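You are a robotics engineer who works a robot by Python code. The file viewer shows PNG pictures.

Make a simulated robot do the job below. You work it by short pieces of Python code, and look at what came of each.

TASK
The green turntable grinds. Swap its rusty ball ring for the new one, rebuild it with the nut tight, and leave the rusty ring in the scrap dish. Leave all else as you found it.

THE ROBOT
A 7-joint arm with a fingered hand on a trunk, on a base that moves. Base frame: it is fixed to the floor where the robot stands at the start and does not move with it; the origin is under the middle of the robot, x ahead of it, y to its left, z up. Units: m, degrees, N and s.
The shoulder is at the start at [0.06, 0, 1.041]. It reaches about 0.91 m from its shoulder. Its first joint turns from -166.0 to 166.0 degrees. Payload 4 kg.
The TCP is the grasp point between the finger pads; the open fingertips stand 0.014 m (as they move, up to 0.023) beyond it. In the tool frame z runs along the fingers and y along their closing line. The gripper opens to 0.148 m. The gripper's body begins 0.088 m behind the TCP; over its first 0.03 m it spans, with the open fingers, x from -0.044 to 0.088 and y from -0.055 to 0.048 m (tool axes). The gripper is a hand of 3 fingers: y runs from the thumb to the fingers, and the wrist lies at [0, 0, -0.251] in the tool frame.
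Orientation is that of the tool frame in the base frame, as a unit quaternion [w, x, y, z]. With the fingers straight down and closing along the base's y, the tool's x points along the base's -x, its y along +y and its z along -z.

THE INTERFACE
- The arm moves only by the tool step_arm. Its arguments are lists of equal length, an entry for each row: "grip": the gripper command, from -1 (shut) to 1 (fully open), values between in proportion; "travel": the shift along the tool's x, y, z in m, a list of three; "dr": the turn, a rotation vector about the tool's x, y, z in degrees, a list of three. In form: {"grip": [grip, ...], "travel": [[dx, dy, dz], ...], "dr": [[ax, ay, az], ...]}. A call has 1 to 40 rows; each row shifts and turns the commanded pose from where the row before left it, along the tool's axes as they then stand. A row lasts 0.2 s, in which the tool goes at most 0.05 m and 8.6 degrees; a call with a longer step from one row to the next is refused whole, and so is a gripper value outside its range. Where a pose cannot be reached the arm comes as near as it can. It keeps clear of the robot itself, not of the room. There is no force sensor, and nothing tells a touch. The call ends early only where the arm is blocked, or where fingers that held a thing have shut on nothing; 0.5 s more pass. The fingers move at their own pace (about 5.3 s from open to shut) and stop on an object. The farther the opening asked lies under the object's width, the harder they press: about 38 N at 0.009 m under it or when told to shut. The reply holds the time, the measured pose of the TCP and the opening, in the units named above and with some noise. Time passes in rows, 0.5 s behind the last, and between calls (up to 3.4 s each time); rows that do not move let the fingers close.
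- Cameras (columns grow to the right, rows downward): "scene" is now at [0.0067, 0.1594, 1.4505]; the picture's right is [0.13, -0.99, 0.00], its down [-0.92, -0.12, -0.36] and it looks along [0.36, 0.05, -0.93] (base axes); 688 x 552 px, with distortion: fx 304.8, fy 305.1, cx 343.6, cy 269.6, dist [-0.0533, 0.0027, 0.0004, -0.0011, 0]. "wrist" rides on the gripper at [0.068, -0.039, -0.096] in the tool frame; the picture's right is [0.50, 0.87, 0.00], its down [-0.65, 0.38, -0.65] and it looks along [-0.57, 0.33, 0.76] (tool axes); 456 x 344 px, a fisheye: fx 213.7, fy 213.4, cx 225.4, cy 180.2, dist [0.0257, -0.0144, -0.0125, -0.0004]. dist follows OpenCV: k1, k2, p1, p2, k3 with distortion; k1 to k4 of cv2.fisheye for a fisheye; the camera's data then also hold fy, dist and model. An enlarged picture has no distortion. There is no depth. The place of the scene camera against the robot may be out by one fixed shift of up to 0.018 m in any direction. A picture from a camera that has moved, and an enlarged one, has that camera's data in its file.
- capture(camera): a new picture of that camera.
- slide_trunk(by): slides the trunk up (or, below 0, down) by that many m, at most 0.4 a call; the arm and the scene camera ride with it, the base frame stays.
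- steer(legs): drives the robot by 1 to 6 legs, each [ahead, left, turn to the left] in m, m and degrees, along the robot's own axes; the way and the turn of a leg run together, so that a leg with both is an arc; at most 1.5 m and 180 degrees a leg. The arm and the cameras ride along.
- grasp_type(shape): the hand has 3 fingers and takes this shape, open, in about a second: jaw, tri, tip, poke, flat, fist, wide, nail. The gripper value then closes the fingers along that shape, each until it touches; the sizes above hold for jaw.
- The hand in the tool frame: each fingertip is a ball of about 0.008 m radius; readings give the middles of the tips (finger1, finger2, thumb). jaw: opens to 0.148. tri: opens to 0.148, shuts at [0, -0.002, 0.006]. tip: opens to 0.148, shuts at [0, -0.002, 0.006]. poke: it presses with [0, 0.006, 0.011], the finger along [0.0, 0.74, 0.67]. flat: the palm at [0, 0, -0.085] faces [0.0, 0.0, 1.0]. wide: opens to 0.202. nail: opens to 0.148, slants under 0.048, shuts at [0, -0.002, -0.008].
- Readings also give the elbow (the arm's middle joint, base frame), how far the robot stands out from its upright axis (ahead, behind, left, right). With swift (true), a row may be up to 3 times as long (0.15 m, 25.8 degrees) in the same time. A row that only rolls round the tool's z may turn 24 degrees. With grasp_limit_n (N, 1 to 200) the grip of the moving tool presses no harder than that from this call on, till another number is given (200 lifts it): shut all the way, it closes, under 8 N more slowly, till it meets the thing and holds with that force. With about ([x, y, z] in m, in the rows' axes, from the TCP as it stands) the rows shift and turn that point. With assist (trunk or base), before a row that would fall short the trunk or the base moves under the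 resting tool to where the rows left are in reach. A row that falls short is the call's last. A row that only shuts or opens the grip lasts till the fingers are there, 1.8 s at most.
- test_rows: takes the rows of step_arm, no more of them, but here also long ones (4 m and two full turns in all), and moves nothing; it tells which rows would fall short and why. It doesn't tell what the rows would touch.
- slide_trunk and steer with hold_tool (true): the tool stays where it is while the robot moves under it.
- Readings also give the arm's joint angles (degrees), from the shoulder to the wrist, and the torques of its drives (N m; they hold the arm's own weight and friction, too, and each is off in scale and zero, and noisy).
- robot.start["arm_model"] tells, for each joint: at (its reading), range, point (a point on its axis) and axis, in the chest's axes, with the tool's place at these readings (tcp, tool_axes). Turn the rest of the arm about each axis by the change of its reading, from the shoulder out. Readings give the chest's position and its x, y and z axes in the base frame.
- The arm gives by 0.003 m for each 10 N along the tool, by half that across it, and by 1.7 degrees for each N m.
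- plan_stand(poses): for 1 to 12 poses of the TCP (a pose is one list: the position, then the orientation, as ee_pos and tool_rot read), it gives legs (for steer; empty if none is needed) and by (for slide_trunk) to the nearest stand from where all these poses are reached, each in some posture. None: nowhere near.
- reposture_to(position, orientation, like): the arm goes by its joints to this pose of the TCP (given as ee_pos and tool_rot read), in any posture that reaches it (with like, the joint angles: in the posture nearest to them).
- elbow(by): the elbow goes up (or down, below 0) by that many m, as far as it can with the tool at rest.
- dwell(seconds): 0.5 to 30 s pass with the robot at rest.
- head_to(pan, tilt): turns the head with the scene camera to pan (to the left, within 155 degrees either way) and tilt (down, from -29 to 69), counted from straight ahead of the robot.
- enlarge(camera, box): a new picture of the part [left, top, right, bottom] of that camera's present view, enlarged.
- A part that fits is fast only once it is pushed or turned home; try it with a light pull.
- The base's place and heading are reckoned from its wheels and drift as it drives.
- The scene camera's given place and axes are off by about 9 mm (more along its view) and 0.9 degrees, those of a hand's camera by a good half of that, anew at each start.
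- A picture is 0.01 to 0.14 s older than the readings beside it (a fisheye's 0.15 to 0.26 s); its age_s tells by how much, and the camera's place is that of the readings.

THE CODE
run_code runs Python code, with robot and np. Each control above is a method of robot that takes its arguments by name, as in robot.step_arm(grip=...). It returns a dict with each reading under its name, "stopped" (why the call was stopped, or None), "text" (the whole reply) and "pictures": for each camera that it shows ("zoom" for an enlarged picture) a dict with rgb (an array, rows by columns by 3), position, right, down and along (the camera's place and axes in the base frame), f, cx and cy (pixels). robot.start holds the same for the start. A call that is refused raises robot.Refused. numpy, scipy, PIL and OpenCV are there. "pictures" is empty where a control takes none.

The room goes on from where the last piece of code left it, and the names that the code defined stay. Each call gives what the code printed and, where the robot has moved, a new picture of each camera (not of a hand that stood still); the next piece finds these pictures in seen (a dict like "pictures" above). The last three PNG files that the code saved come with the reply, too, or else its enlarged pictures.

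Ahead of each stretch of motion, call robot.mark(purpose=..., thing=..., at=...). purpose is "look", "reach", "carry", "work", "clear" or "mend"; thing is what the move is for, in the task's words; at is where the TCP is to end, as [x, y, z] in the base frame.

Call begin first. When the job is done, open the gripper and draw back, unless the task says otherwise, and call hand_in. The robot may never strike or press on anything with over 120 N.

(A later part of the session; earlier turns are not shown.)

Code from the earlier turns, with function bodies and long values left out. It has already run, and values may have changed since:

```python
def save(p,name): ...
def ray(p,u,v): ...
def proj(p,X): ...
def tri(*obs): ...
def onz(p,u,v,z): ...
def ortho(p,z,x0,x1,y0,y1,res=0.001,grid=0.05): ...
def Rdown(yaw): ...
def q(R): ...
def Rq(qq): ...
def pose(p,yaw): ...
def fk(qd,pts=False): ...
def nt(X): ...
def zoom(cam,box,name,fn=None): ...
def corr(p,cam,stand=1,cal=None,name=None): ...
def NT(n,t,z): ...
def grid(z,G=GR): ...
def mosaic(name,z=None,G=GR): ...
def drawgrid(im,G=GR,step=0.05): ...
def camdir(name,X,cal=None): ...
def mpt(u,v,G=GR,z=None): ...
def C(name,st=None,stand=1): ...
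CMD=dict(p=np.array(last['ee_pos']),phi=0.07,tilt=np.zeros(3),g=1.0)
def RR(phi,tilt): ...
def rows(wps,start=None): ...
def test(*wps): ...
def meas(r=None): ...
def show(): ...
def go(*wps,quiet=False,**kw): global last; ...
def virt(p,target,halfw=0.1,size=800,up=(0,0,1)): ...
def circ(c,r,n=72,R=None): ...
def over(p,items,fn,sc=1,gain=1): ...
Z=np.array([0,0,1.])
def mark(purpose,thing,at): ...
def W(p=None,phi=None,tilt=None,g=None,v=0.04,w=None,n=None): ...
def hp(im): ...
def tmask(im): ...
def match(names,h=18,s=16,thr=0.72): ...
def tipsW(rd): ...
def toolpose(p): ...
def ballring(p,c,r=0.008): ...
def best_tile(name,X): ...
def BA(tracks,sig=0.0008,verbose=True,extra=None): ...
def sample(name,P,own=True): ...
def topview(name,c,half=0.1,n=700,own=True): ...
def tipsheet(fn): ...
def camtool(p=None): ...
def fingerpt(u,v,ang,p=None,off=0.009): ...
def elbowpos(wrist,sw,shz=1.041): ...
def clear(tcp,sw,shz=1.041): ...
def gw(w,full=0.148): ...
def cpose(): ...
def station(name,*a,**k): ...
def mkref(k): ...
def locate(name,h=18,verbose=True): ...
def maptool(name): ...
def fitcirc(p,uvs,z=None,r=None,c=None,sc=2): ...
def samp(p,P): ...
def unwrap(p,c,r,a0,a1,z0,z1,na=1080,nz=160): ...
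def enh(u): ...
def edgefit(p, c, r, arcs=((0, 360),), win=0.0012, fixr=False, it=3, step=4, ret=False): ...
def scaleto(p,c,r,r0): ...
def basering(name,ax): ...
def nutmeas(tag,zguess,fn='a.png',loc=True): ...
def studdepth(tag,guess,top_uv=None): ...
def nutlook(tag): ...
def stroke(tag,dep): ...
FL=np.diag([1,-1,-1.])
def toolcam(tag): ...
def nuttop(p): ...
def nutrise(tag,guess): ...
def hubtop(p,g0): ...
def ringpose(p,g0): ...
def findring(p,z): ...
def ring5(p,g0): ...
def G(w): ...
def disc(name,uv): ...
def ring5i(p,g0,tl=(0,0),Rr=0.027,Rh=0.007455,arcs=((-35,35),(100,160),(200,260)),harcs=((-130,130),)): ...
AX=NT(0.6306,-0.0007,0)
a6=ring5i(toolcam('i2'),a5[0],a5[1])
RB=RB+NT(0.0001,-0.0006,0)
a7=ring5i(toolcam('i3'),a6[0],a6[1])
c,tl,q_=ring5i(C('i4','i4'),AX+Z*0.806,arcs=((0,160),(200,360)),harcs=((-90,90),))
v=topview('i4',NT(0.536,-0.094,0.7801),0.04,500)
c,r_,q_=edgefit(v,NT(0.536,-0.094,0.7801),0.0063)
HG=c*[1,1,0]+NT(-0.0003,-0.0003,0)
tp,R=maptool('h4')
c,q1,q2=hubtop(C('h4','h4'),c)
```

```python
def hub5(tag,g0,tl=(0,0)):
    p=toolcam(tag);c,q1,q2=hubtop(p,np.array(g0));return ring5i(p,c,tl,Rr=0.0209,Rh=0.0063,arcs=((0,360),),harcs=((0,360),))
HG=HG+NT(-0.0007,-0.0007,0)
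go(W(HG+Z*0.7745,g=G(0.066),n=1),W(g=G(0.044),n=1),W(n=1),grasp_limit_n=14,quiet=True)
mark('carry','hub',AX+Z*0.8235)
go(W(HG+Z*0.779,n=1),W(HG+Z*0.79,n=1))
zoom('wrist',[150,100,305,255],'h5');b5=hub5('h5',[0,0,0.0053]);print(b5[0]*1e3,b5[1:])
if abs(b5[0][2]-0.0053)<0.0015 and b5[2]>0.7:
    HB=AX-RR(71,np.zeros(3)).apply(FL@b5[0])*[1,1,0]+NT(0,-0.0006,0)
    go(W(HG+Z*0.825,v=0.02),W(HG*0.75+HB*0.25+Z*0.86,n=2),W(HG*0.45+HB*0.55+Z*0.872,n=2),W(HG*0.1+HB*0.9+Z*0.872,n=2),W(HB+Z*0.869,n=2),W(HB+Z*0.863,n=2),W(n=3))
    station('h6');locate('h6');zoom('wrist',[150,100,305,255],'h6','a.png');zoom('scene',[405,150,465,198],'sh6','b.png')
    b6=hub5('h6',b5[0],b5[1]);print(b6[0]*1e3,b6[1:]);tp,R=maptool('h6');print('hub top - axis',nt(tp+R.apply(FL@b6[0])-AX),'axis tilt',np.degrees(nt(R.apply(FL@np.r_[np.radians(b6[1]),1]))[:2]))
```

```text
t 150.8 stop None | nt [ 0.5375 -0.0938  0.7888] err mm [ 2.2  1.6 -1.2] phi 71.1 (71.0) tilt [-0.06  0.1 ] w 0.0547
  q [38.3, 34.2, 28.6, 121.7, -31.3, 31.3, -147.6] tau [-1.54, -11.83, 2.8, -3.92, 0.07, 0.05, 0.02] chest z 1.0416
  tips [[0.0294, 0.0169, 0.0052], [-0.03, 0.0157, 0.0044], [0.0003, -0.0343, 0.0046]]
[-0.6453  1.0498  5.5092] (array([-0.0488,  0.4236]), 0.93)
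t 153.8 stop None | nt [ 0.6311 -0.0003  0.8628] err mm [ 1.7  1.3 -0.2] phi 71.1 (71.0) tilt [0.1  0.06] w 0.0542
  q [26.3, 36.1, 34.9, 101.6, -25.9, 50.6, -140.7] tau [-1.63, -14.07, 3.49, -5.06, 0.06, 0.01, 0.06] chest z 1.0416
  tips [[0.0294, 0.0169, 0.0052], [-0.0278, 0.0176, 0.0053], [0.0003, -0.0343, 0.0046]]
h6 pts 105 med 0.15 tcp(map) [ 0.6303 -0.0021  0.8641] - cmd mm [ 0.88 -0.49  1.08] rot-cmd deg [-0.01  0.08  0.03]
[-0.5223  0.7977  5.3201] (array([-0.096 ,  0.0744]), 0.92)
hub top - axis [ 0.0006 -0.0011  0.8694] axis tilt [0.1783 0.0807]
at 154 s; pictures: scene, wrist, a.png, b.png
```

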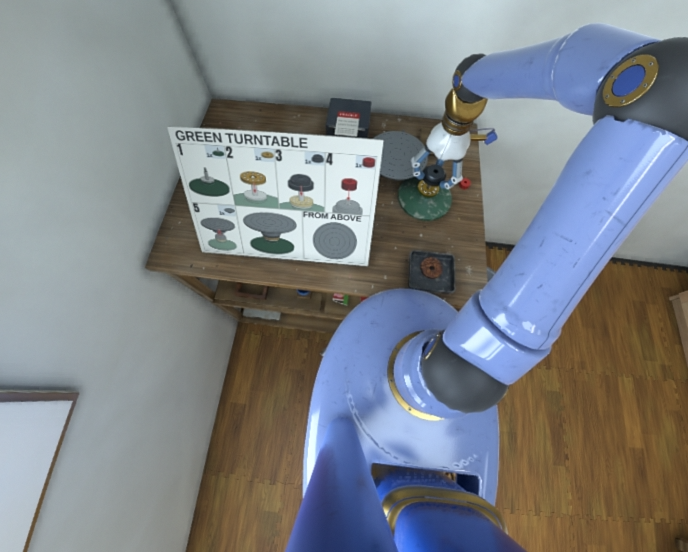

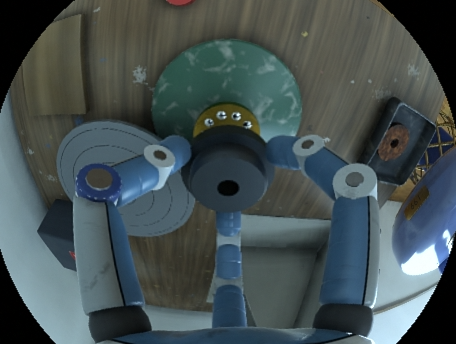

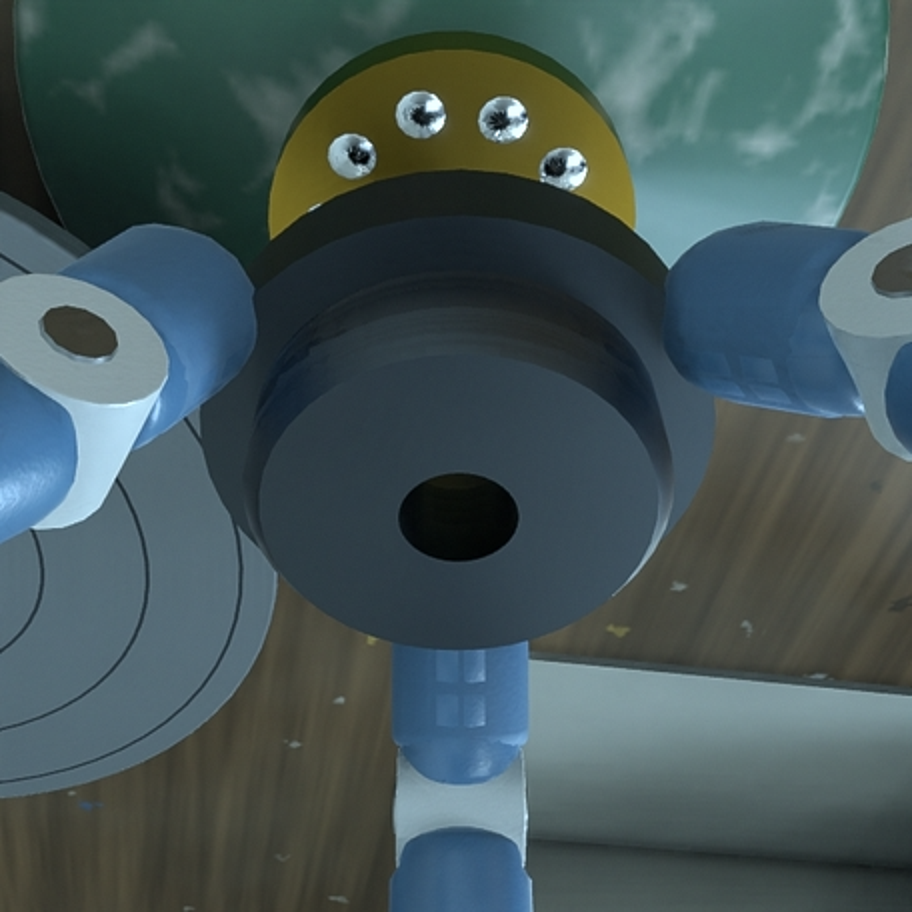

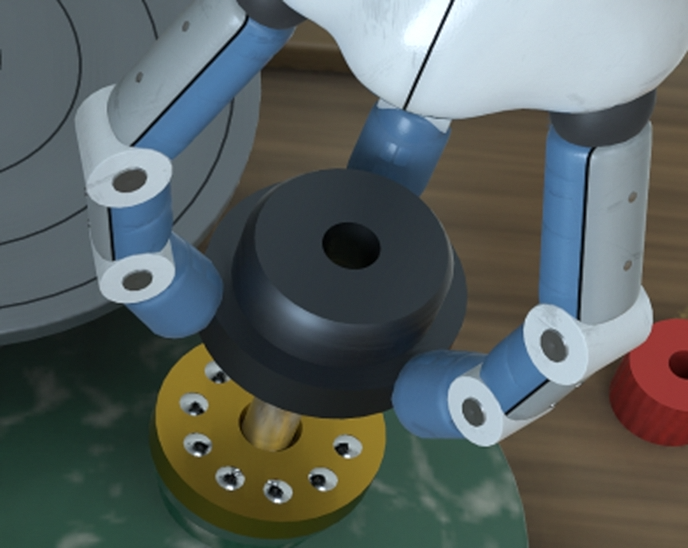

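```python
HB=HB+NT(-0.0004,0.0010,0)
go(W(HB+Z*0.858,n=1),W(HB+Z*0.849,n=2),W(HB+Z*0.841,n=3),W(n=2))
station('h7');locate('h7');zoom('wrist',[150,100,305,255],'h7','a.png')
b7=hub5('h7',b6[0],b6[1]);print(b7[0]*1e3,b7[1:]);tp,R=maptool('h7');print('hub top - axis',nt(tp+R.apply(FL@b7[0])-AX))
```

```text
t 155.5 stop None | nt [ 0.6318 -0.0008  0.8423] err mm [ 2.8 -0.2  1.3] phi 71.1 (71.0) tilt [-0.06  0.1 ] w 0.0539
  q [25.1, 38.3, 33.5, 102.4, -27.6, 47.8, -139.2] tau [-2.2, -14.15, 4.17, -4.67, 0.3, -0.2, 0.06] chest z 1.0416
  tips [[0.0294, 0.0169, 0.0052], [-0.0278, 0.0176, 0.0053], [0.0002, -0.0337, 0.0055]]
h7 pts 100 med 0.16 tcp(map) [ 0.63   -0.0008  0.8419] - cmd mm [ 0.99 -0.28  0.88] rot-cmd deg [-0.05  0.09  0.03]
[-0.4286  0.6405  5.3436] (array([-0.1032, -0.1432]), 0.91)
hub top - axis [0.0001 0.0001 0.8472]
at 156 s; pictures: scene, wrist, a.png
```

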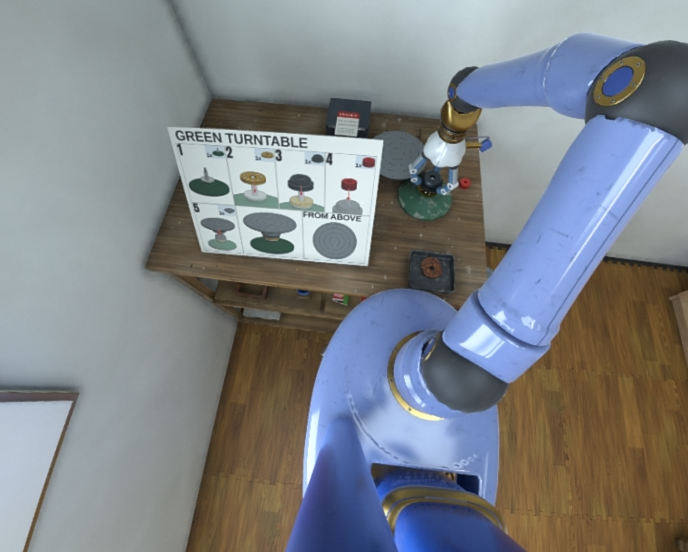

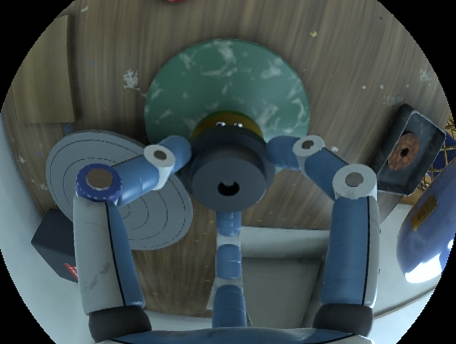

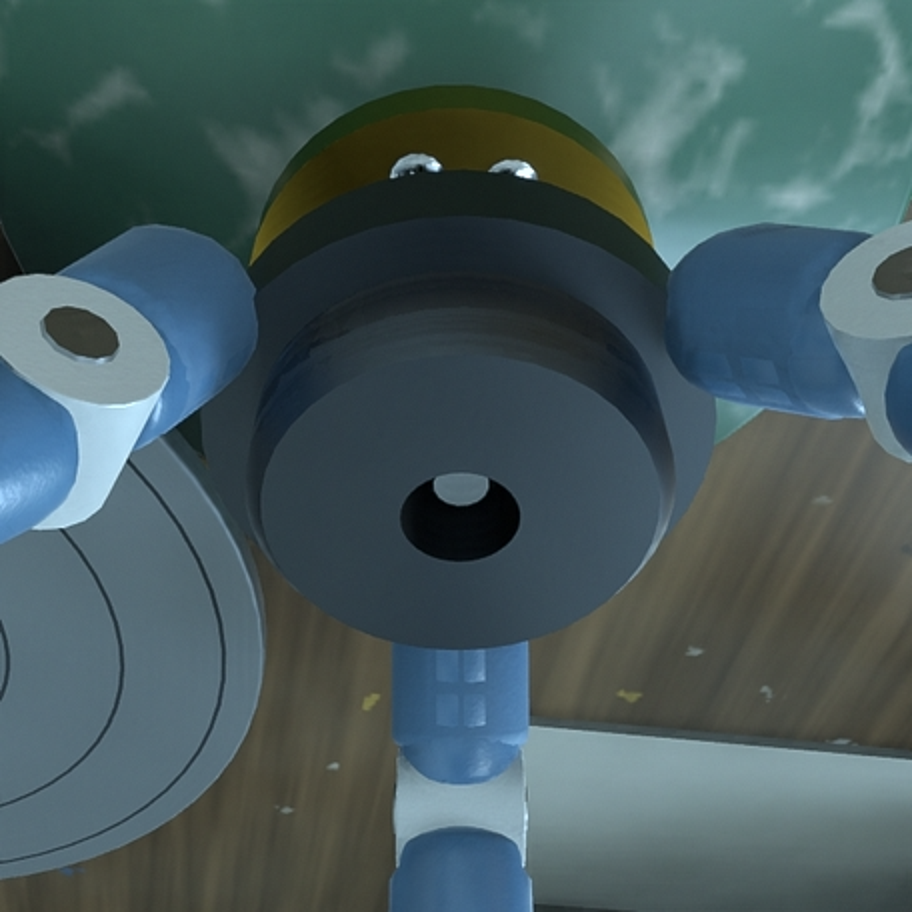

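```python
HB=HB+NT(0,0.0002,0)
go(W(HB+Z*0.826,v=0.006),W(HB+Z*0.8215,n=2),W(n=1))
mark('clear','hub',HB+Z*0.866)
go(W(HB+Z*0.8228,g=G(0.06),n=1),W(g=G(0.071),n=1),W(HB+Z*0.866,v=0.016),W(n=2))
station('h8');locate('h8');zoom('wrist',[165,90,295,220],'h8','a.png');zoom('scene',[405,160,485,224],'sh8','b.png')
p=C('h8','h8');c,q1,q2=hubtop(p,AX+Z*0.8294);print('hub top',nt(c),q1,q2)
c,r_,q_=edgefit(p,AX+Z*0.8421,0.003,win=0.0008);print('stud',nt(c),r_,q_)
for k in ['h4','h3']:
    g0=NT(0.691,-0.112,0.7722);v=topview(k,g0,0.03,400);c,r_,q_=edgefit(v,g0,0.014,arcs=((60,300),),win=0.002);print('nut',nt(c),r_,q_)
```

```text
t 156.8 stop None | nt [ 0.6295 -0.0006  0.8229] err mm [ 0.5 -0.2  1.4] phi 71.0 (71.0) tilt [-0.16  0.04] w 0.0538
  q [24.2, 40.2, 32.3, 102.9, -29.1, 45.5, -138.0] tau [-2.87, -11.93, 4.21, -3.16, 0.59, -0.28, 0.05] chest z 1.0418
  tips [[0.0294, 0.0169, 0.0052], [-0.0278, 0.0176, 0.0053], [0.0, -0.0347, 0.0052]]
t 159.1 stop None | nt [0.6325 0.0008 0.8662] err mm [3.5 1.2 0.2] phi 71.0 (71.0) tilt [0. 0.] w 0.0718
  q [26.2, 36.1, 35.1, 101.3, -25.9, 50.9, -140.4] tau [-1.49, -12.88, 3.26, -5.04, 0.06, 0.06, 0.05] chest z 1.0416
  tips [[0.0383, 0.0224, 0.0047], [-0.0384, 0.0213, 0.006], [0.0, -0.0438, 0.0045]]
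h8 pts 101 med 0.16 tcp(map) [0.6313 0.0003 0.8662] - cmd mm [2.27 0.66 0.24] rot-cmd deg [-0.02 -0.02  0.01]
hub top [ 0.6305 -0.0006  0.8296] 0.6888888888888889 0.7
stud [ 0.6306 -0.001   0.8421] 0.0029953732213523292 0.7777777777777778
nut [ 0.6901 -0.1117  0.7722] 0.013994407889524916 0.9
nut [ 0.6901 -0.1112  0.7722] 0.0140011625313238 0.9166666666666666
at 159 s; pictures: scene, wrist, a.png, b.png
```

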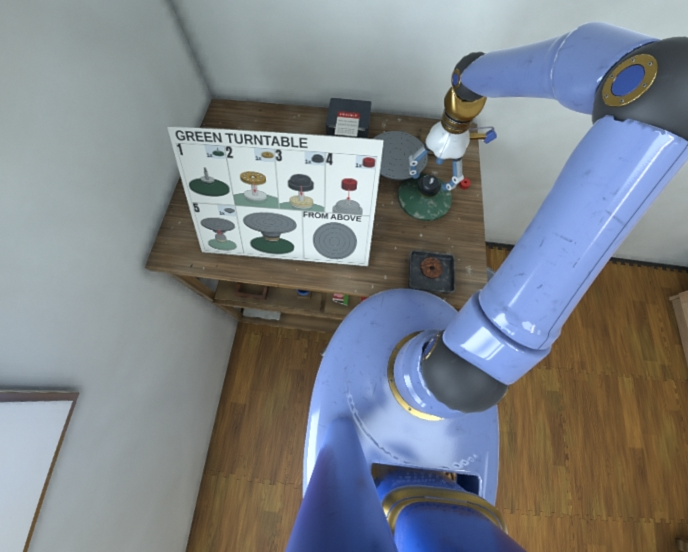

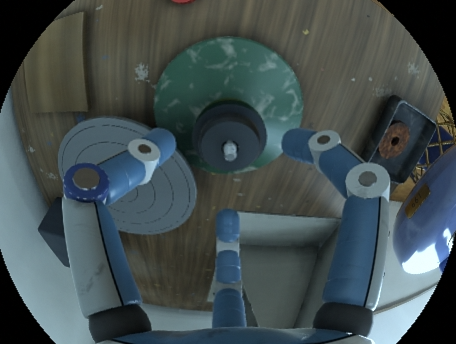

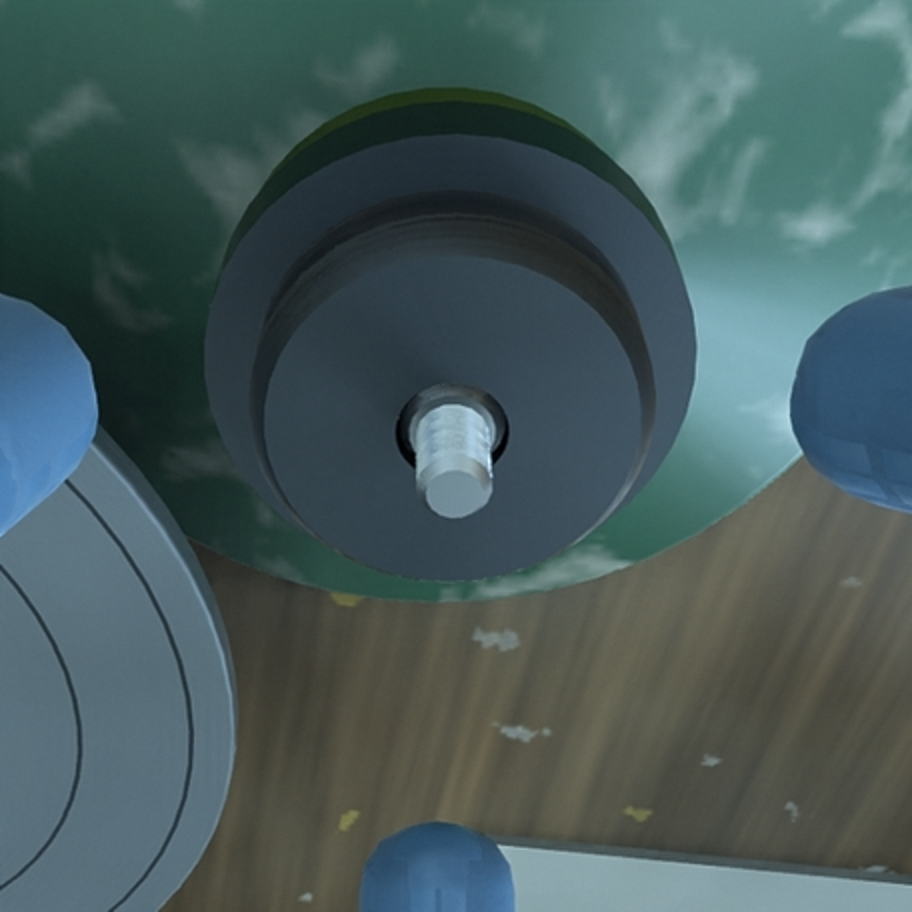

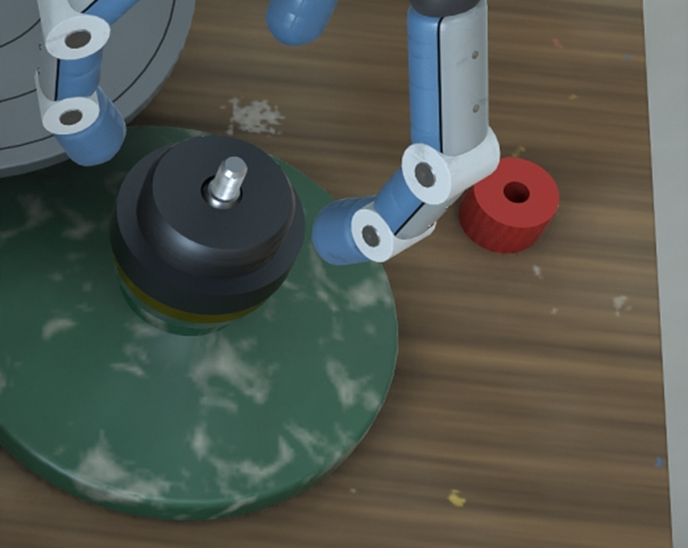

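```python
AX=NT(0.6306,-0.0009,0)
NG=NT(0.6894,-0.1115,0)
mark('reach','nut',NG+Z*0.7748)
go(W(HB*0.6+NG*0.4+Z*0.868,g=G(0.058),n=2),W(HB*0.1+NG*0.9+Z*0.84,g=G(0.044),n=3),W(NG+Z*0.808,g=G(0.042),n=2),W(NG+Z*0.782,n=3),W(NG+Z*0.775,n=2),W(n=2))
station('m1');locate('m1');zoom('wrist',[170,120,290,240],'m1','a.png');tp,R=maptool('m1');c,q_=nuttop(C('m1','m1'));print(nt(c),q_,'nut - tcp',nt(c-tp))
zoom('wrist',[215,240,315,340],'m1b');v=virt(C('m1b','m1'),AX+Z*0.81,0.05);over(v,[],'b.png',gain=1.3)
```

```text
t 162.0 stop None | nt [ 0.692  -0.1103  0.776 ] err mm [2.6 1.2 1. ] phi 71.0 (71.0) tilt [-0.16  0.04] w 0.0413
  q [30.5, 54.4, 29.3, 84.1, -31.5, 49.8, -151.8] tau [-1.4, -16.31, 3.3, -3.7, 0.06, 0.05, 0.11] chest z 1.0417
  tips [[0.0247, 0.0135, 0.0059], [-0.0249, 0.015, 0.0064], [-0.0002, -0.0294, 0.0063]]
m1 pts 17 med 0.4 tcp(map) [ 0.6906 -0.1105  0.7757] - cmd mm [1.2  1.05 0.75] rot-cmd deg [-0.16 -0.    0.14]
[ 0.6903 -0.1119  0.7724] 1.0 nut - tcp [-0.0003 -0.0015 -0.0033]
at 162 s; pictures: scene, wrist, a.png, b.png
```

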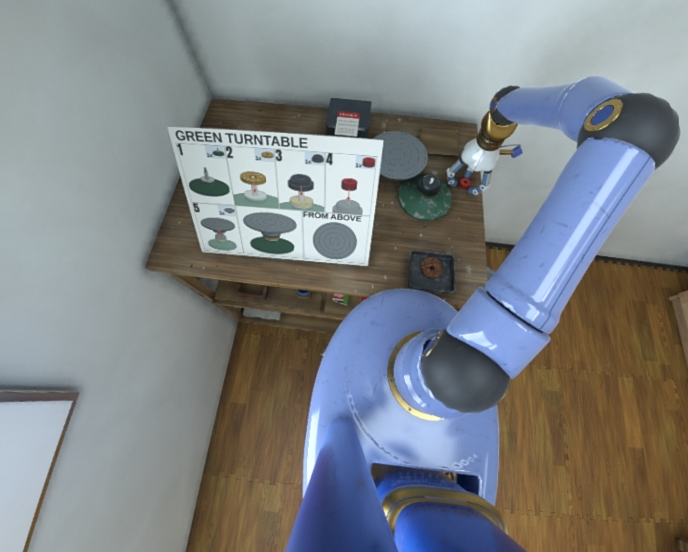

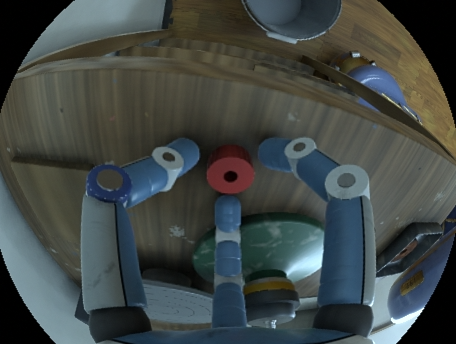

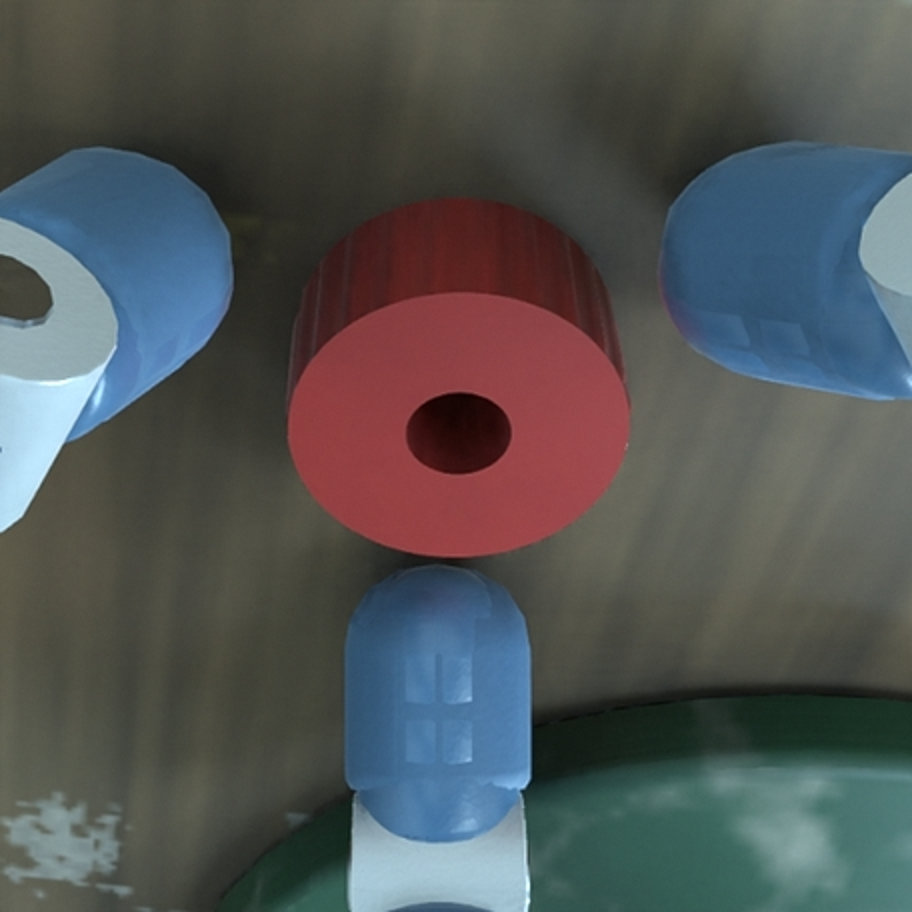

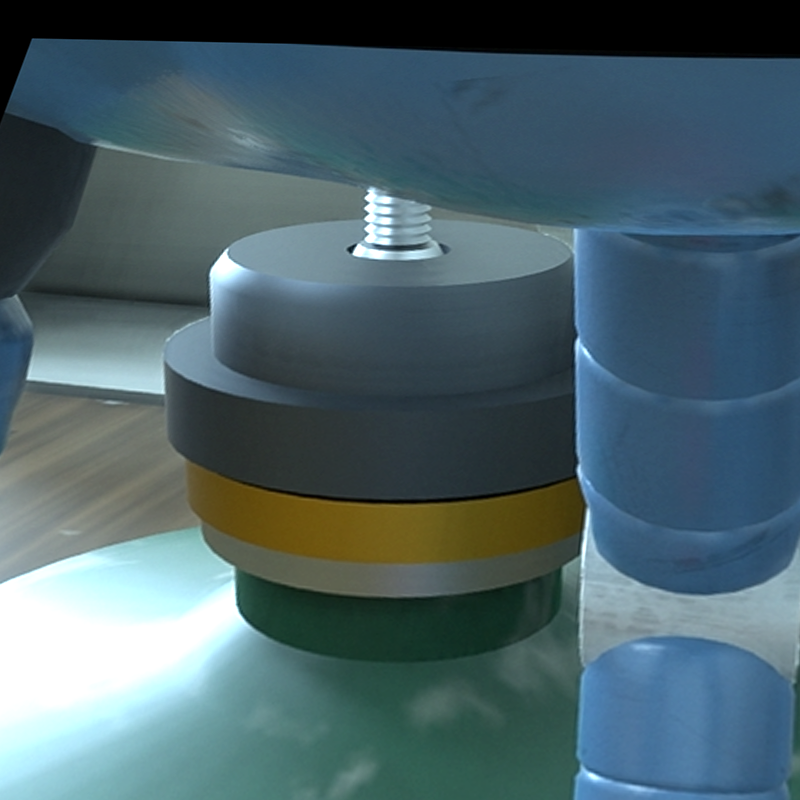

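```python
def nut5(tag):
    p=toolcam(tag);c,q_=nuttop(p);return ring5i(p,c,(0,0),Rr=0.01403,Rh=0.00433,arcs=((0,360),),harcs=((0,360),))
NG=NG+NT(-0.0003,-0.0013,0)
go(W(NG+Z*0.7743,g=G(0.036),n=1),W(g=G(0.016),n=1),W(n=1),grasp_limit_n=12,quiet=True)
mark('carry','nut',AX+Z*0.851)
go(W(NG+Z*0.779,n=1),W(NG+Z*0.79,n=1))
zoom('wrist',[170,120,290,240],'m2');e2=nut5('m2');print(e2[0]*1e3,e2[1:])
if abs(e2[0][2]+0.0025)<0.002 and e2[2]>0.6:
    NB=AX-RR(96,np.zeros(3)).apply(FL@e2[0])*[1,1,0]+NT(-0.0008,-0.0003,0)
    go(W(NG+Z*0.825,v=0.02),W(NG*0.75+NB*0.25+Z*0.86,phi=79,n=2),W(NG*0.45+NB*0.55+Z*0.872,phi=87,n=2),W(NG*0.1+NB*0.9+Z*0.872,phi=94,n=2),W(NB+Z*0.869,phi=96,n=2),W(NB+Z*0.862,n=2),W(n=3))
    station('m3');locate('m3');zoom('wrist',[170,120,290,240],'m3','a.png');zoom('scene',[410,155,460,195],'sm3','b.png')
    e3=nut5('m3');print(e3[0]*1e3,e3[1:]);tp,R=maptool('m3');ax_=R.apply(FL@np.r_[np.radians(e3[1]),1]);top=tp+R.apply(FL@e3[0]);print('nut top - axis',nt(top-AX),'bottom',nt(top-0.014*ax_-AX),'axis tilt',np.degrees(nt(ax_)[:2]))
```

```text
t 163.9 stop None | nt [ 0.6925 -0.1116  0.7901] err mm [3.4 1.2 0.1] phi 71.0 (71.0) tilt [-0.16  0.04] w 0.0321
  q [31.1, 53.0, 30.0, 83.9, -30.8, 51.4, -152.5] tau [-1.48, -16.6, 3.97, -4.96, 0.14, 0.07, 0.02] chest z 1.0416
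  tips [[0.0158, 0.01, 0.0035], [-0.0159, 0.009, 0.0032], [-0.0005, -0.0198, 0.0038]]
[-0.6288  1.0009 -1.7573] (array([0.3303, 0.4537]), 0.87)
t 166.9 stop None | nt [ 0.631  -0.0012  0.8616] err mm [ 2.1  0.7 -0.4] phi 96.0 (96.0) tilt [-0.14  0.33] w 0.0321
  q [30.2, 38.3, 40.7, 101.6, -30.9, 52.0, -161.9] tau [-1.53, -13.43, 4.06, -4.58, 0.06, -0.02, 0.07] chest z 1.0416
  tips [[0.0171, 0.0092, 0.0044], [-0.0166, 0.0102, 0.003], [-0.0005, -0.0198, 0.0038]]
m3 pts 62 med 0.14 tcp(map) [ 0.6301 -0.0019  0.8617] - cmd mm [ 1.2  -0.02 -0.28] rot-cmd deg [-0.15  0.17  0.06]
[-0.4481  0.9777 -1.9143] (array([0.6806, 0.4447]), 0.86)
nut top - axis [ 0.0004 -0.0005  0.8598] bottom [ 0.0002 -0.0004  0.8458] axis tilt [ 0.6837 -0.4777]
at 167 s; pictures: scene, wrist, a.png, b.png
```

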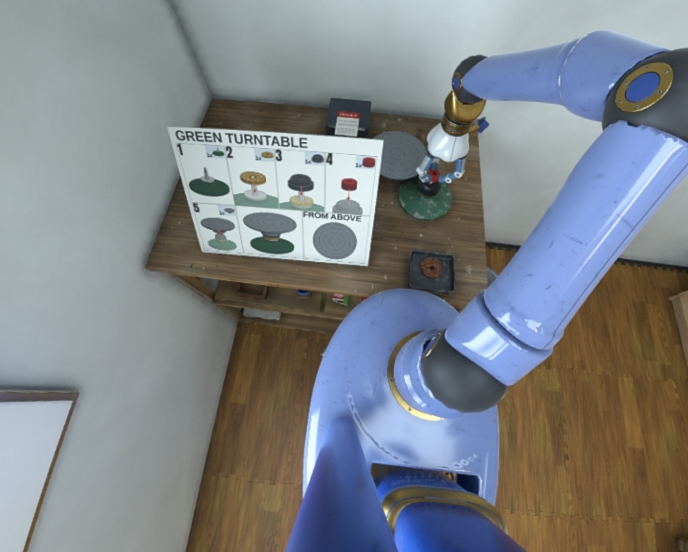

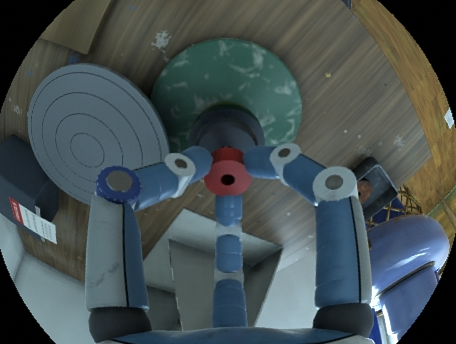

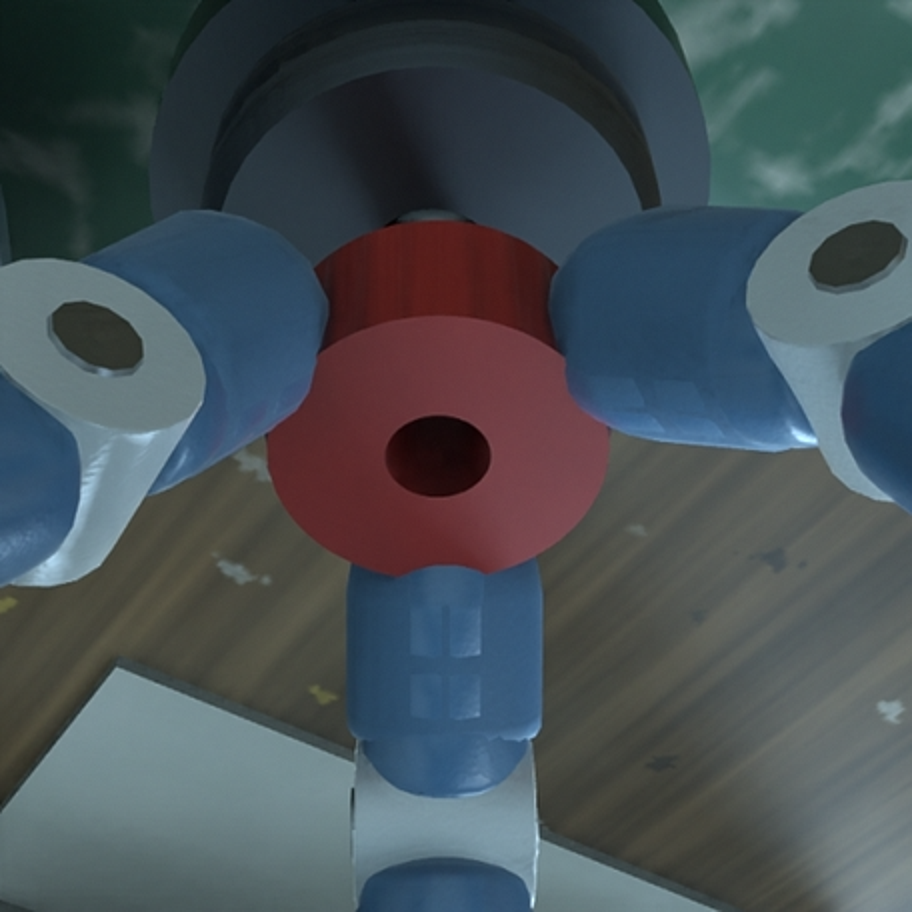

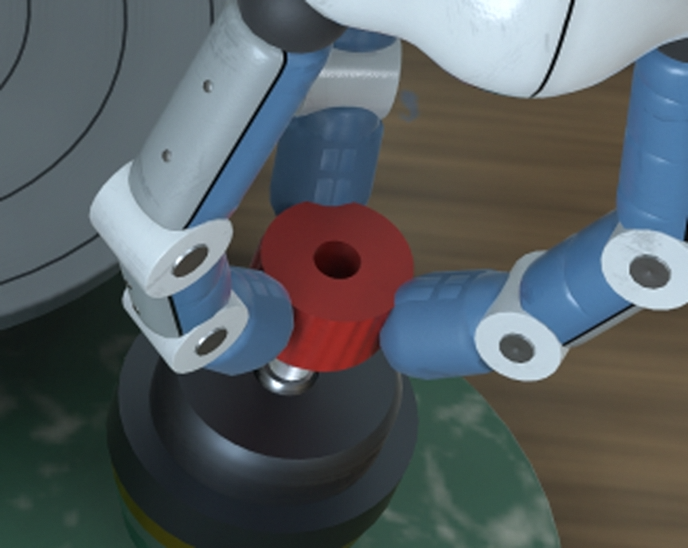

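```python
NB=NB+NT(-0.0002,0.0004,0)
go(W(NB+Z*0.859,n=1),W(NB+Z*0.8492,n=5),W(n=3))
def nutstate(tag,fn='a.png'):
    station(tag);locate(tag);zoom('wrist',[170,120,290,240],tag,fn);e=nut5(tag);tp,R=maptool(tag);ax_=R.apply(FL@np.r_[np.radians(e[1]),1]);top=tp+R.apply(FL@e[0])
    print('  in hand',e[0]*1e3,'q',e[2],'nut top - axis',nt(top-AX),'rise mm %.2f'%((top[2]-0.8442)*1e3),'tilt',np.degrees(nt(ax_)[:2]));return top
top=nutstate('m4')
```

```text
t 168.8 stop None | nt [ 0.6316 -0.001   0.8504] err mm [3.  0.6 1.2] phi 96.2 (96.0) tilt [-0.14  0.33] w 0.032
  q [29.6, 39.4, 39.9, 102.1, -31.9, 50.6, -161.1] tau [-1.96, -12.2, 3.9, -3.93, 0.24, -0.18, 0.1] chest z 1.0417
  tips [[0.0164, 0.0102, 0.0035], [-0.0161, 0.0091, 0.0032], [0.0002, -0.0192, 0.0042]]
m4 pts 56 med 0.16 tcp(map) [ 0.6299 -0.0013  0.8507] - cmd mm [1.25 0.19 1.49] rot-cmd deg [-0.16  0.17  0.13]
  in hand [-0.5452  0.6998 -1.4929] q 0.86 nut top - axis [-0.      0.0002  0.8492] rise mm 4.99 tilt [ 0.0424 -0.0897]
at 169 s; pictures: scene, wrist, a.png
```

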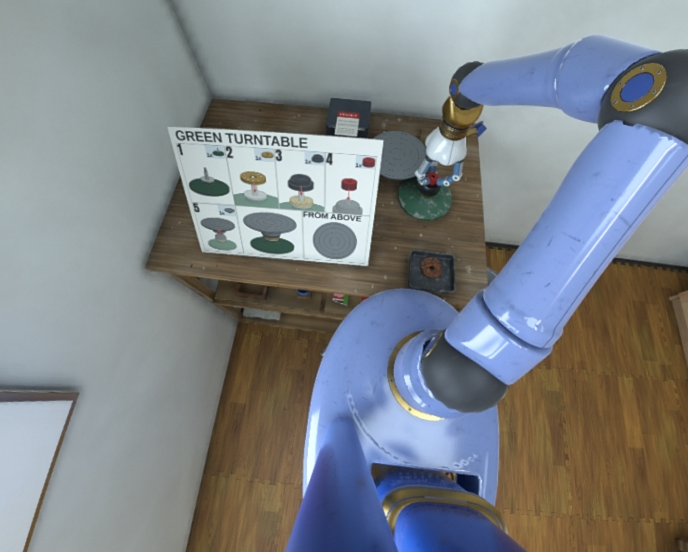

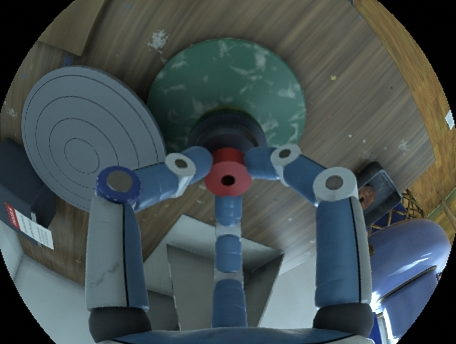

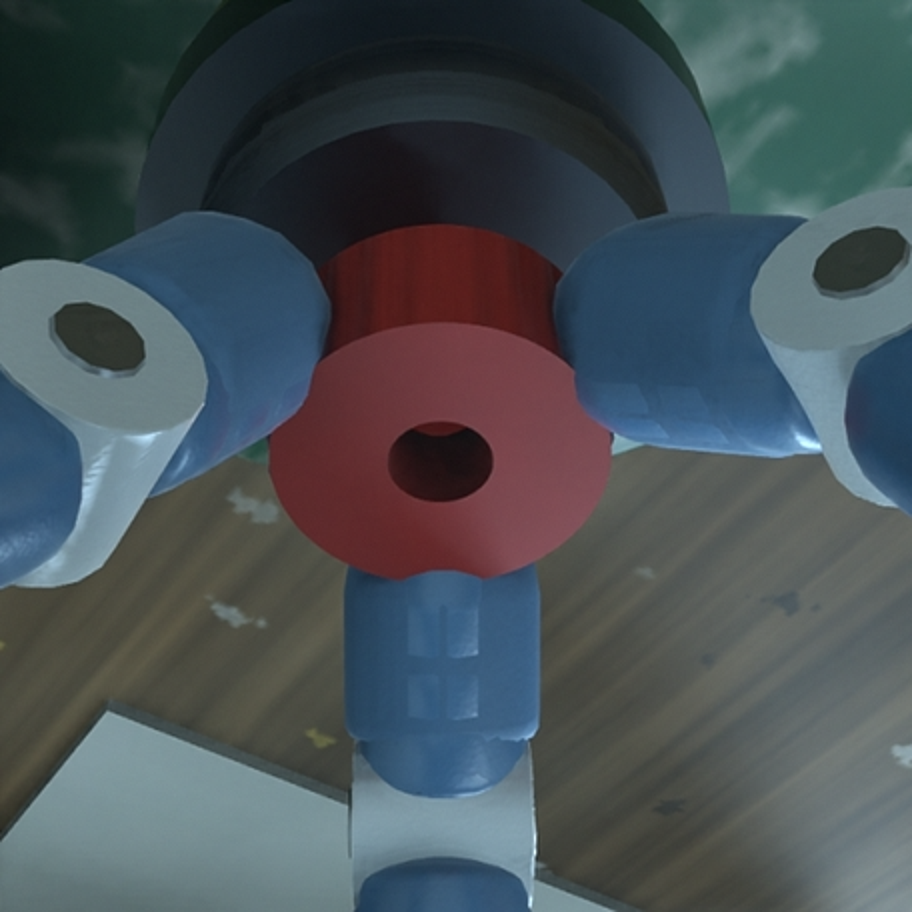

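```python
AXc=AX+NT(-0.0004,0,0)
mark('work','nut',AXc+Z*0.848)
go(W(NB*0.5+AXc*0.5+Z*0.8488,phi=88,n=1),W(phi=-6),W(AXc+Z*0.848,phi=-14,n=1),W(phi=-272),W(phi=-279,n=1),W(n=2))
top=nutstate('m5');studdepth('m5',0)
```

```text
t 172.9 stop None | nt [ 0.6315 -0.001   0.8482] err mm [ 1.3 -0.1  0.2] phi -278.8 (-279.0) tilt [-0.06  0.09] w 0.0323
  q [-34.5, 42.8, -47.4, 102.0, 38.7, 53.0, 159.0] tau [-2.18, -12.05, -2.54, -5.0, 0.46, -0.52, 0.08] chest z 1.0417
  tips [[0.0167, 0.0102, 0.0043], [-0.0159, 0.0106, 0.0031], [0.0002, -0.0192, 0.0042]]
m5 pts 100 med 0.17 tcp(map) [ 0.6304 -0.001   0.849 ] - cmd mm [ 0.22 -0.06  0.96] rot-cmd deg [-0.1   0.04  0.44]
  in hand [-0.2466  0.1781 -1.0624] q 0.86 nut top - axis [0.     0.0002 0.8479] rise mm 3.69 tilt [ 0.1342 -0.0596]
m5 nut top in tool [-0.0002 -0.0002  0.001 ] q 0.87 hole r 0.00433 stud below top mm 5.83 edge strength -3.0
at 173 s; pictures: scene, wrist, a.png
```

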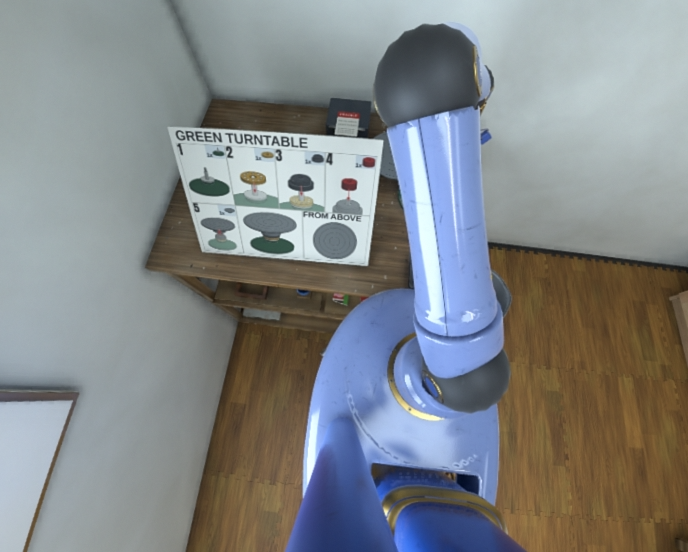

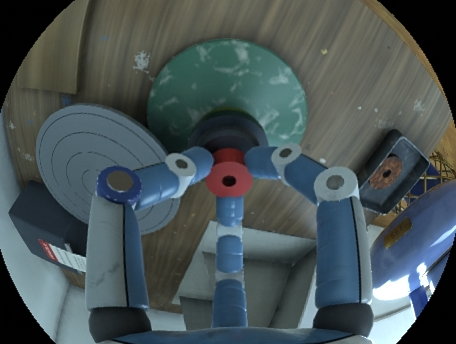

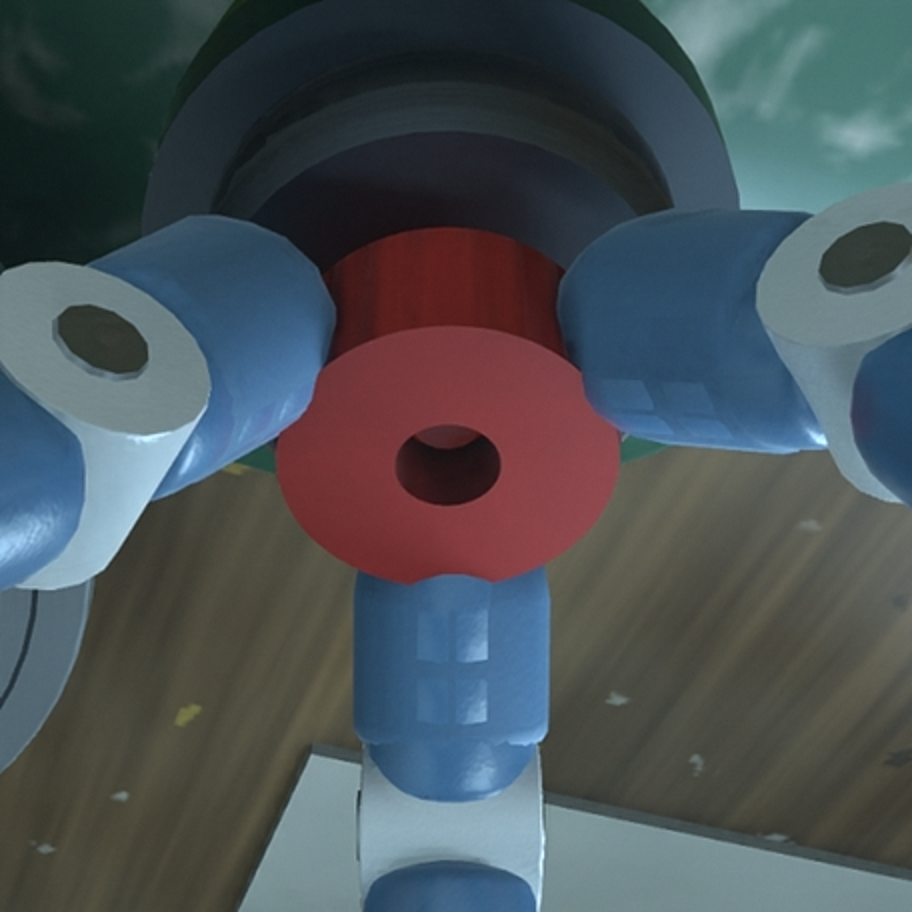

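```python
def screw(rise,end=-281):
    z=0.8455+rise;dz=(97-end)/360*0.00125
    mark('work','nut',AXc+Z*(z-dz))
    go(W(g=G(0.037),n=1),W(AXc+Z*z,phi=CMD['phi']+8,n=1),W(phi=97),W(g=G(0.016),n=1),quiet=True,grasp_limit_n=14)
    mid=(97+end)/2
    go(W(AXc+Z*(z-dz/2),phi=89,n=1),W(phi=mid+4),W(AXc+Z*(z-dz),phi=mid-4,n=1),W(phi=end+7),W(phi=end,n=1),W(n=1))
screw(0.0037);d=nutlook('m6')
if 0.0042<d<0.0049:
    screw(d-0.0021);top=nutstate('m7');d=studdepth('m7',0)
```

```text
t 182.6 stop None | nt [ 0.6314 -0.0002  0.8479] err mm [1.2 0.7 0. ] phi -281.3 (-281.0) tilt [ 0.06 -0.1 ] w 0.0261
  q [-35.7, 43.7, -49.3, 102.4, 40.7, 53.4, 159.8] tau [-2.28, -14.49, -3.95, -5.82, 0.56, -0.38, 0.09] chest z 1.0416
  tips [[0.0164, 0.0093, 0.0048], [-0.0166, 0.0082, 0.0051], [0.0003, -0.0192, 0.0057]]
m6 nut top in tool [-0.0003 -0.0003  0.0003] q 0.98 hole r 0.00433 stud below top mm 4.43 edge strength -5.9
t 193.4 stop None | nt [0.6319 0.0006 0.8452] err mm [ 1.7  1.5 -1.3] phi -281.0 (-281.0) tilt [-0.03 -0.16] w 0.0276
  q [-35.5, 43.9, -48.9, 102.3, 40.7, 53.1, 159.8] tau [-1.78, -15.3, -3.32, -5.61, 0.42, -0.14, 0.05] chest z 1.0418
  tips [[0.0178, 0.0084, 0.0046], [-0.0159, 0.0094, 0.0042], [-0.0011, -0.0181, 0.0038]]
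m7 pts 86 med 0.16 tcp(map) [ 0.631  -0.0008  0.8456] - cmd mm [ 0.79  0.11 -0.89] rot-cmd deg [-0.21 -0.07 -0.07]
  in hand [ 0.064  -0.4025 -0.404 ] q 0.93 nut top - axis [-0.      0.0001  0.8452] rise mm 1.03 tilt [ 0.061  -0.0904]
m7 nut top in tool [0.0001 0.0004 0.0003] q 0.96 hole r 0.00432 stud below top mm 3.22 edge strength -8.8
at 193 s; pictures: scene, wrist, a.png
```

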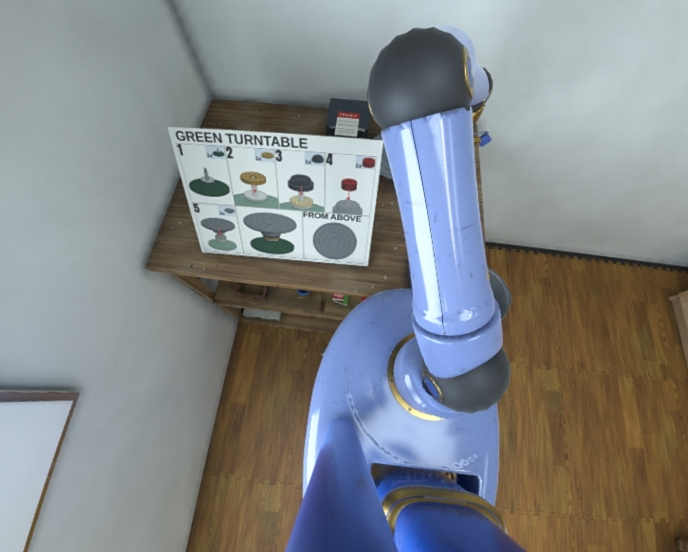

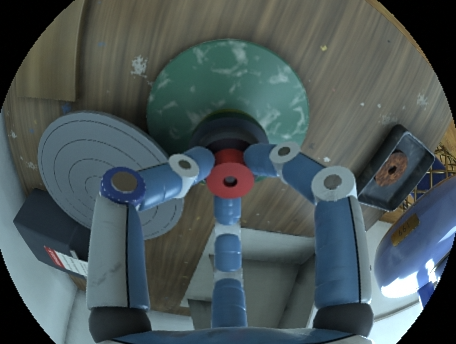

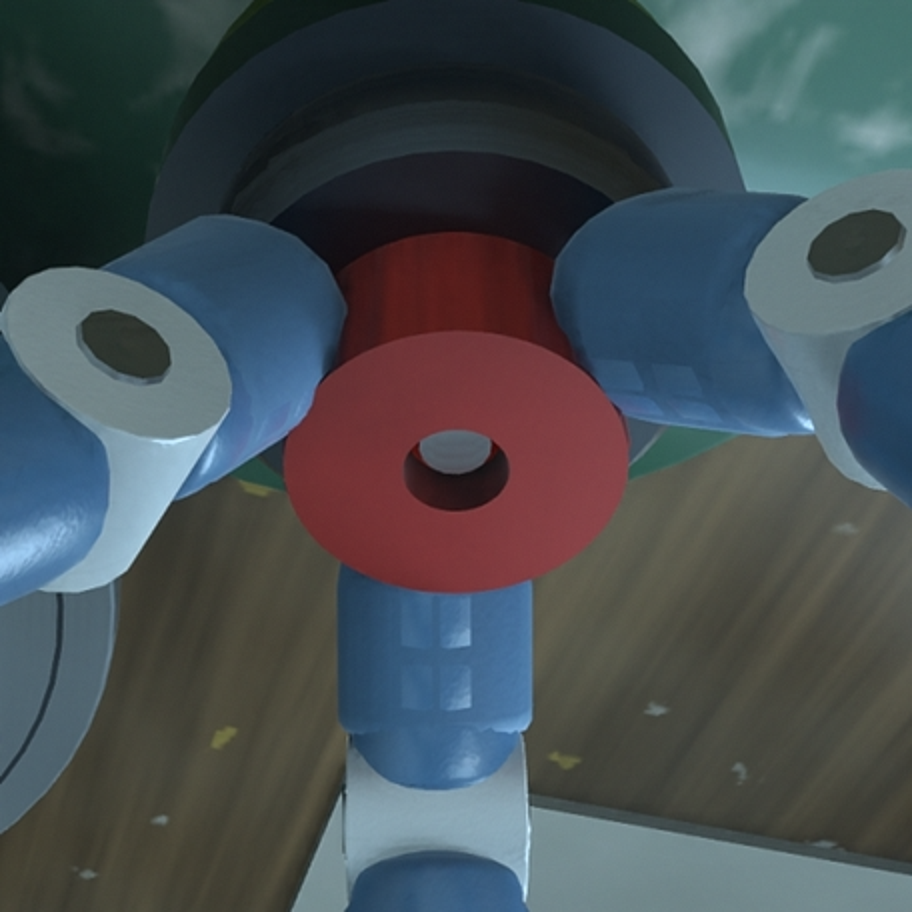

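```python
screw(0.0009,end=-180);top=nutstate('m8');d=studdepth('m8',0)
```

```text
t 202.7 stop None | nt [ 0.6308 -0.0003  0.8458] err mm [0.6 0.6 0.4] phi -180.5 (-180.0) tilt [0.15 0.33] w 0.0249
  q [-19.3, 36.1, -25.6, 102.0, 20.5, 46.8, 74.2] tau [-2.65, -14.78, -0.65, -6.09, 0.68, -0.9, 0.12] chest z 1.0407
  tips [[0.0173, 0.0085, 0.0046], [-0.0159, 0.0108, 0.0055], [-0.0001, -0.0175, 0.0052]]
m8 pts 57 med 0.19 tcp(map) [ 0.6314 -0.0008  0.8455] - cmd mm [1.15 0.14 0.06] rot-cmd deg [ 0.05  0.24 -0.32]
  in hand [-0.5012  0.112  -1.1909] q 0.82 nut top - axis [0.0002 0.0003 0.8443] rise mm 0.11 tilt [0.0541 0.031 ]
m8 nut top in tool [-0.0003 -0.0002  0.001 ] q 0.87 hole r 0.00433 stud below top mm 2.24 edge strength -20.3
at 203 s; pictures: scene, wrist, a.png
```

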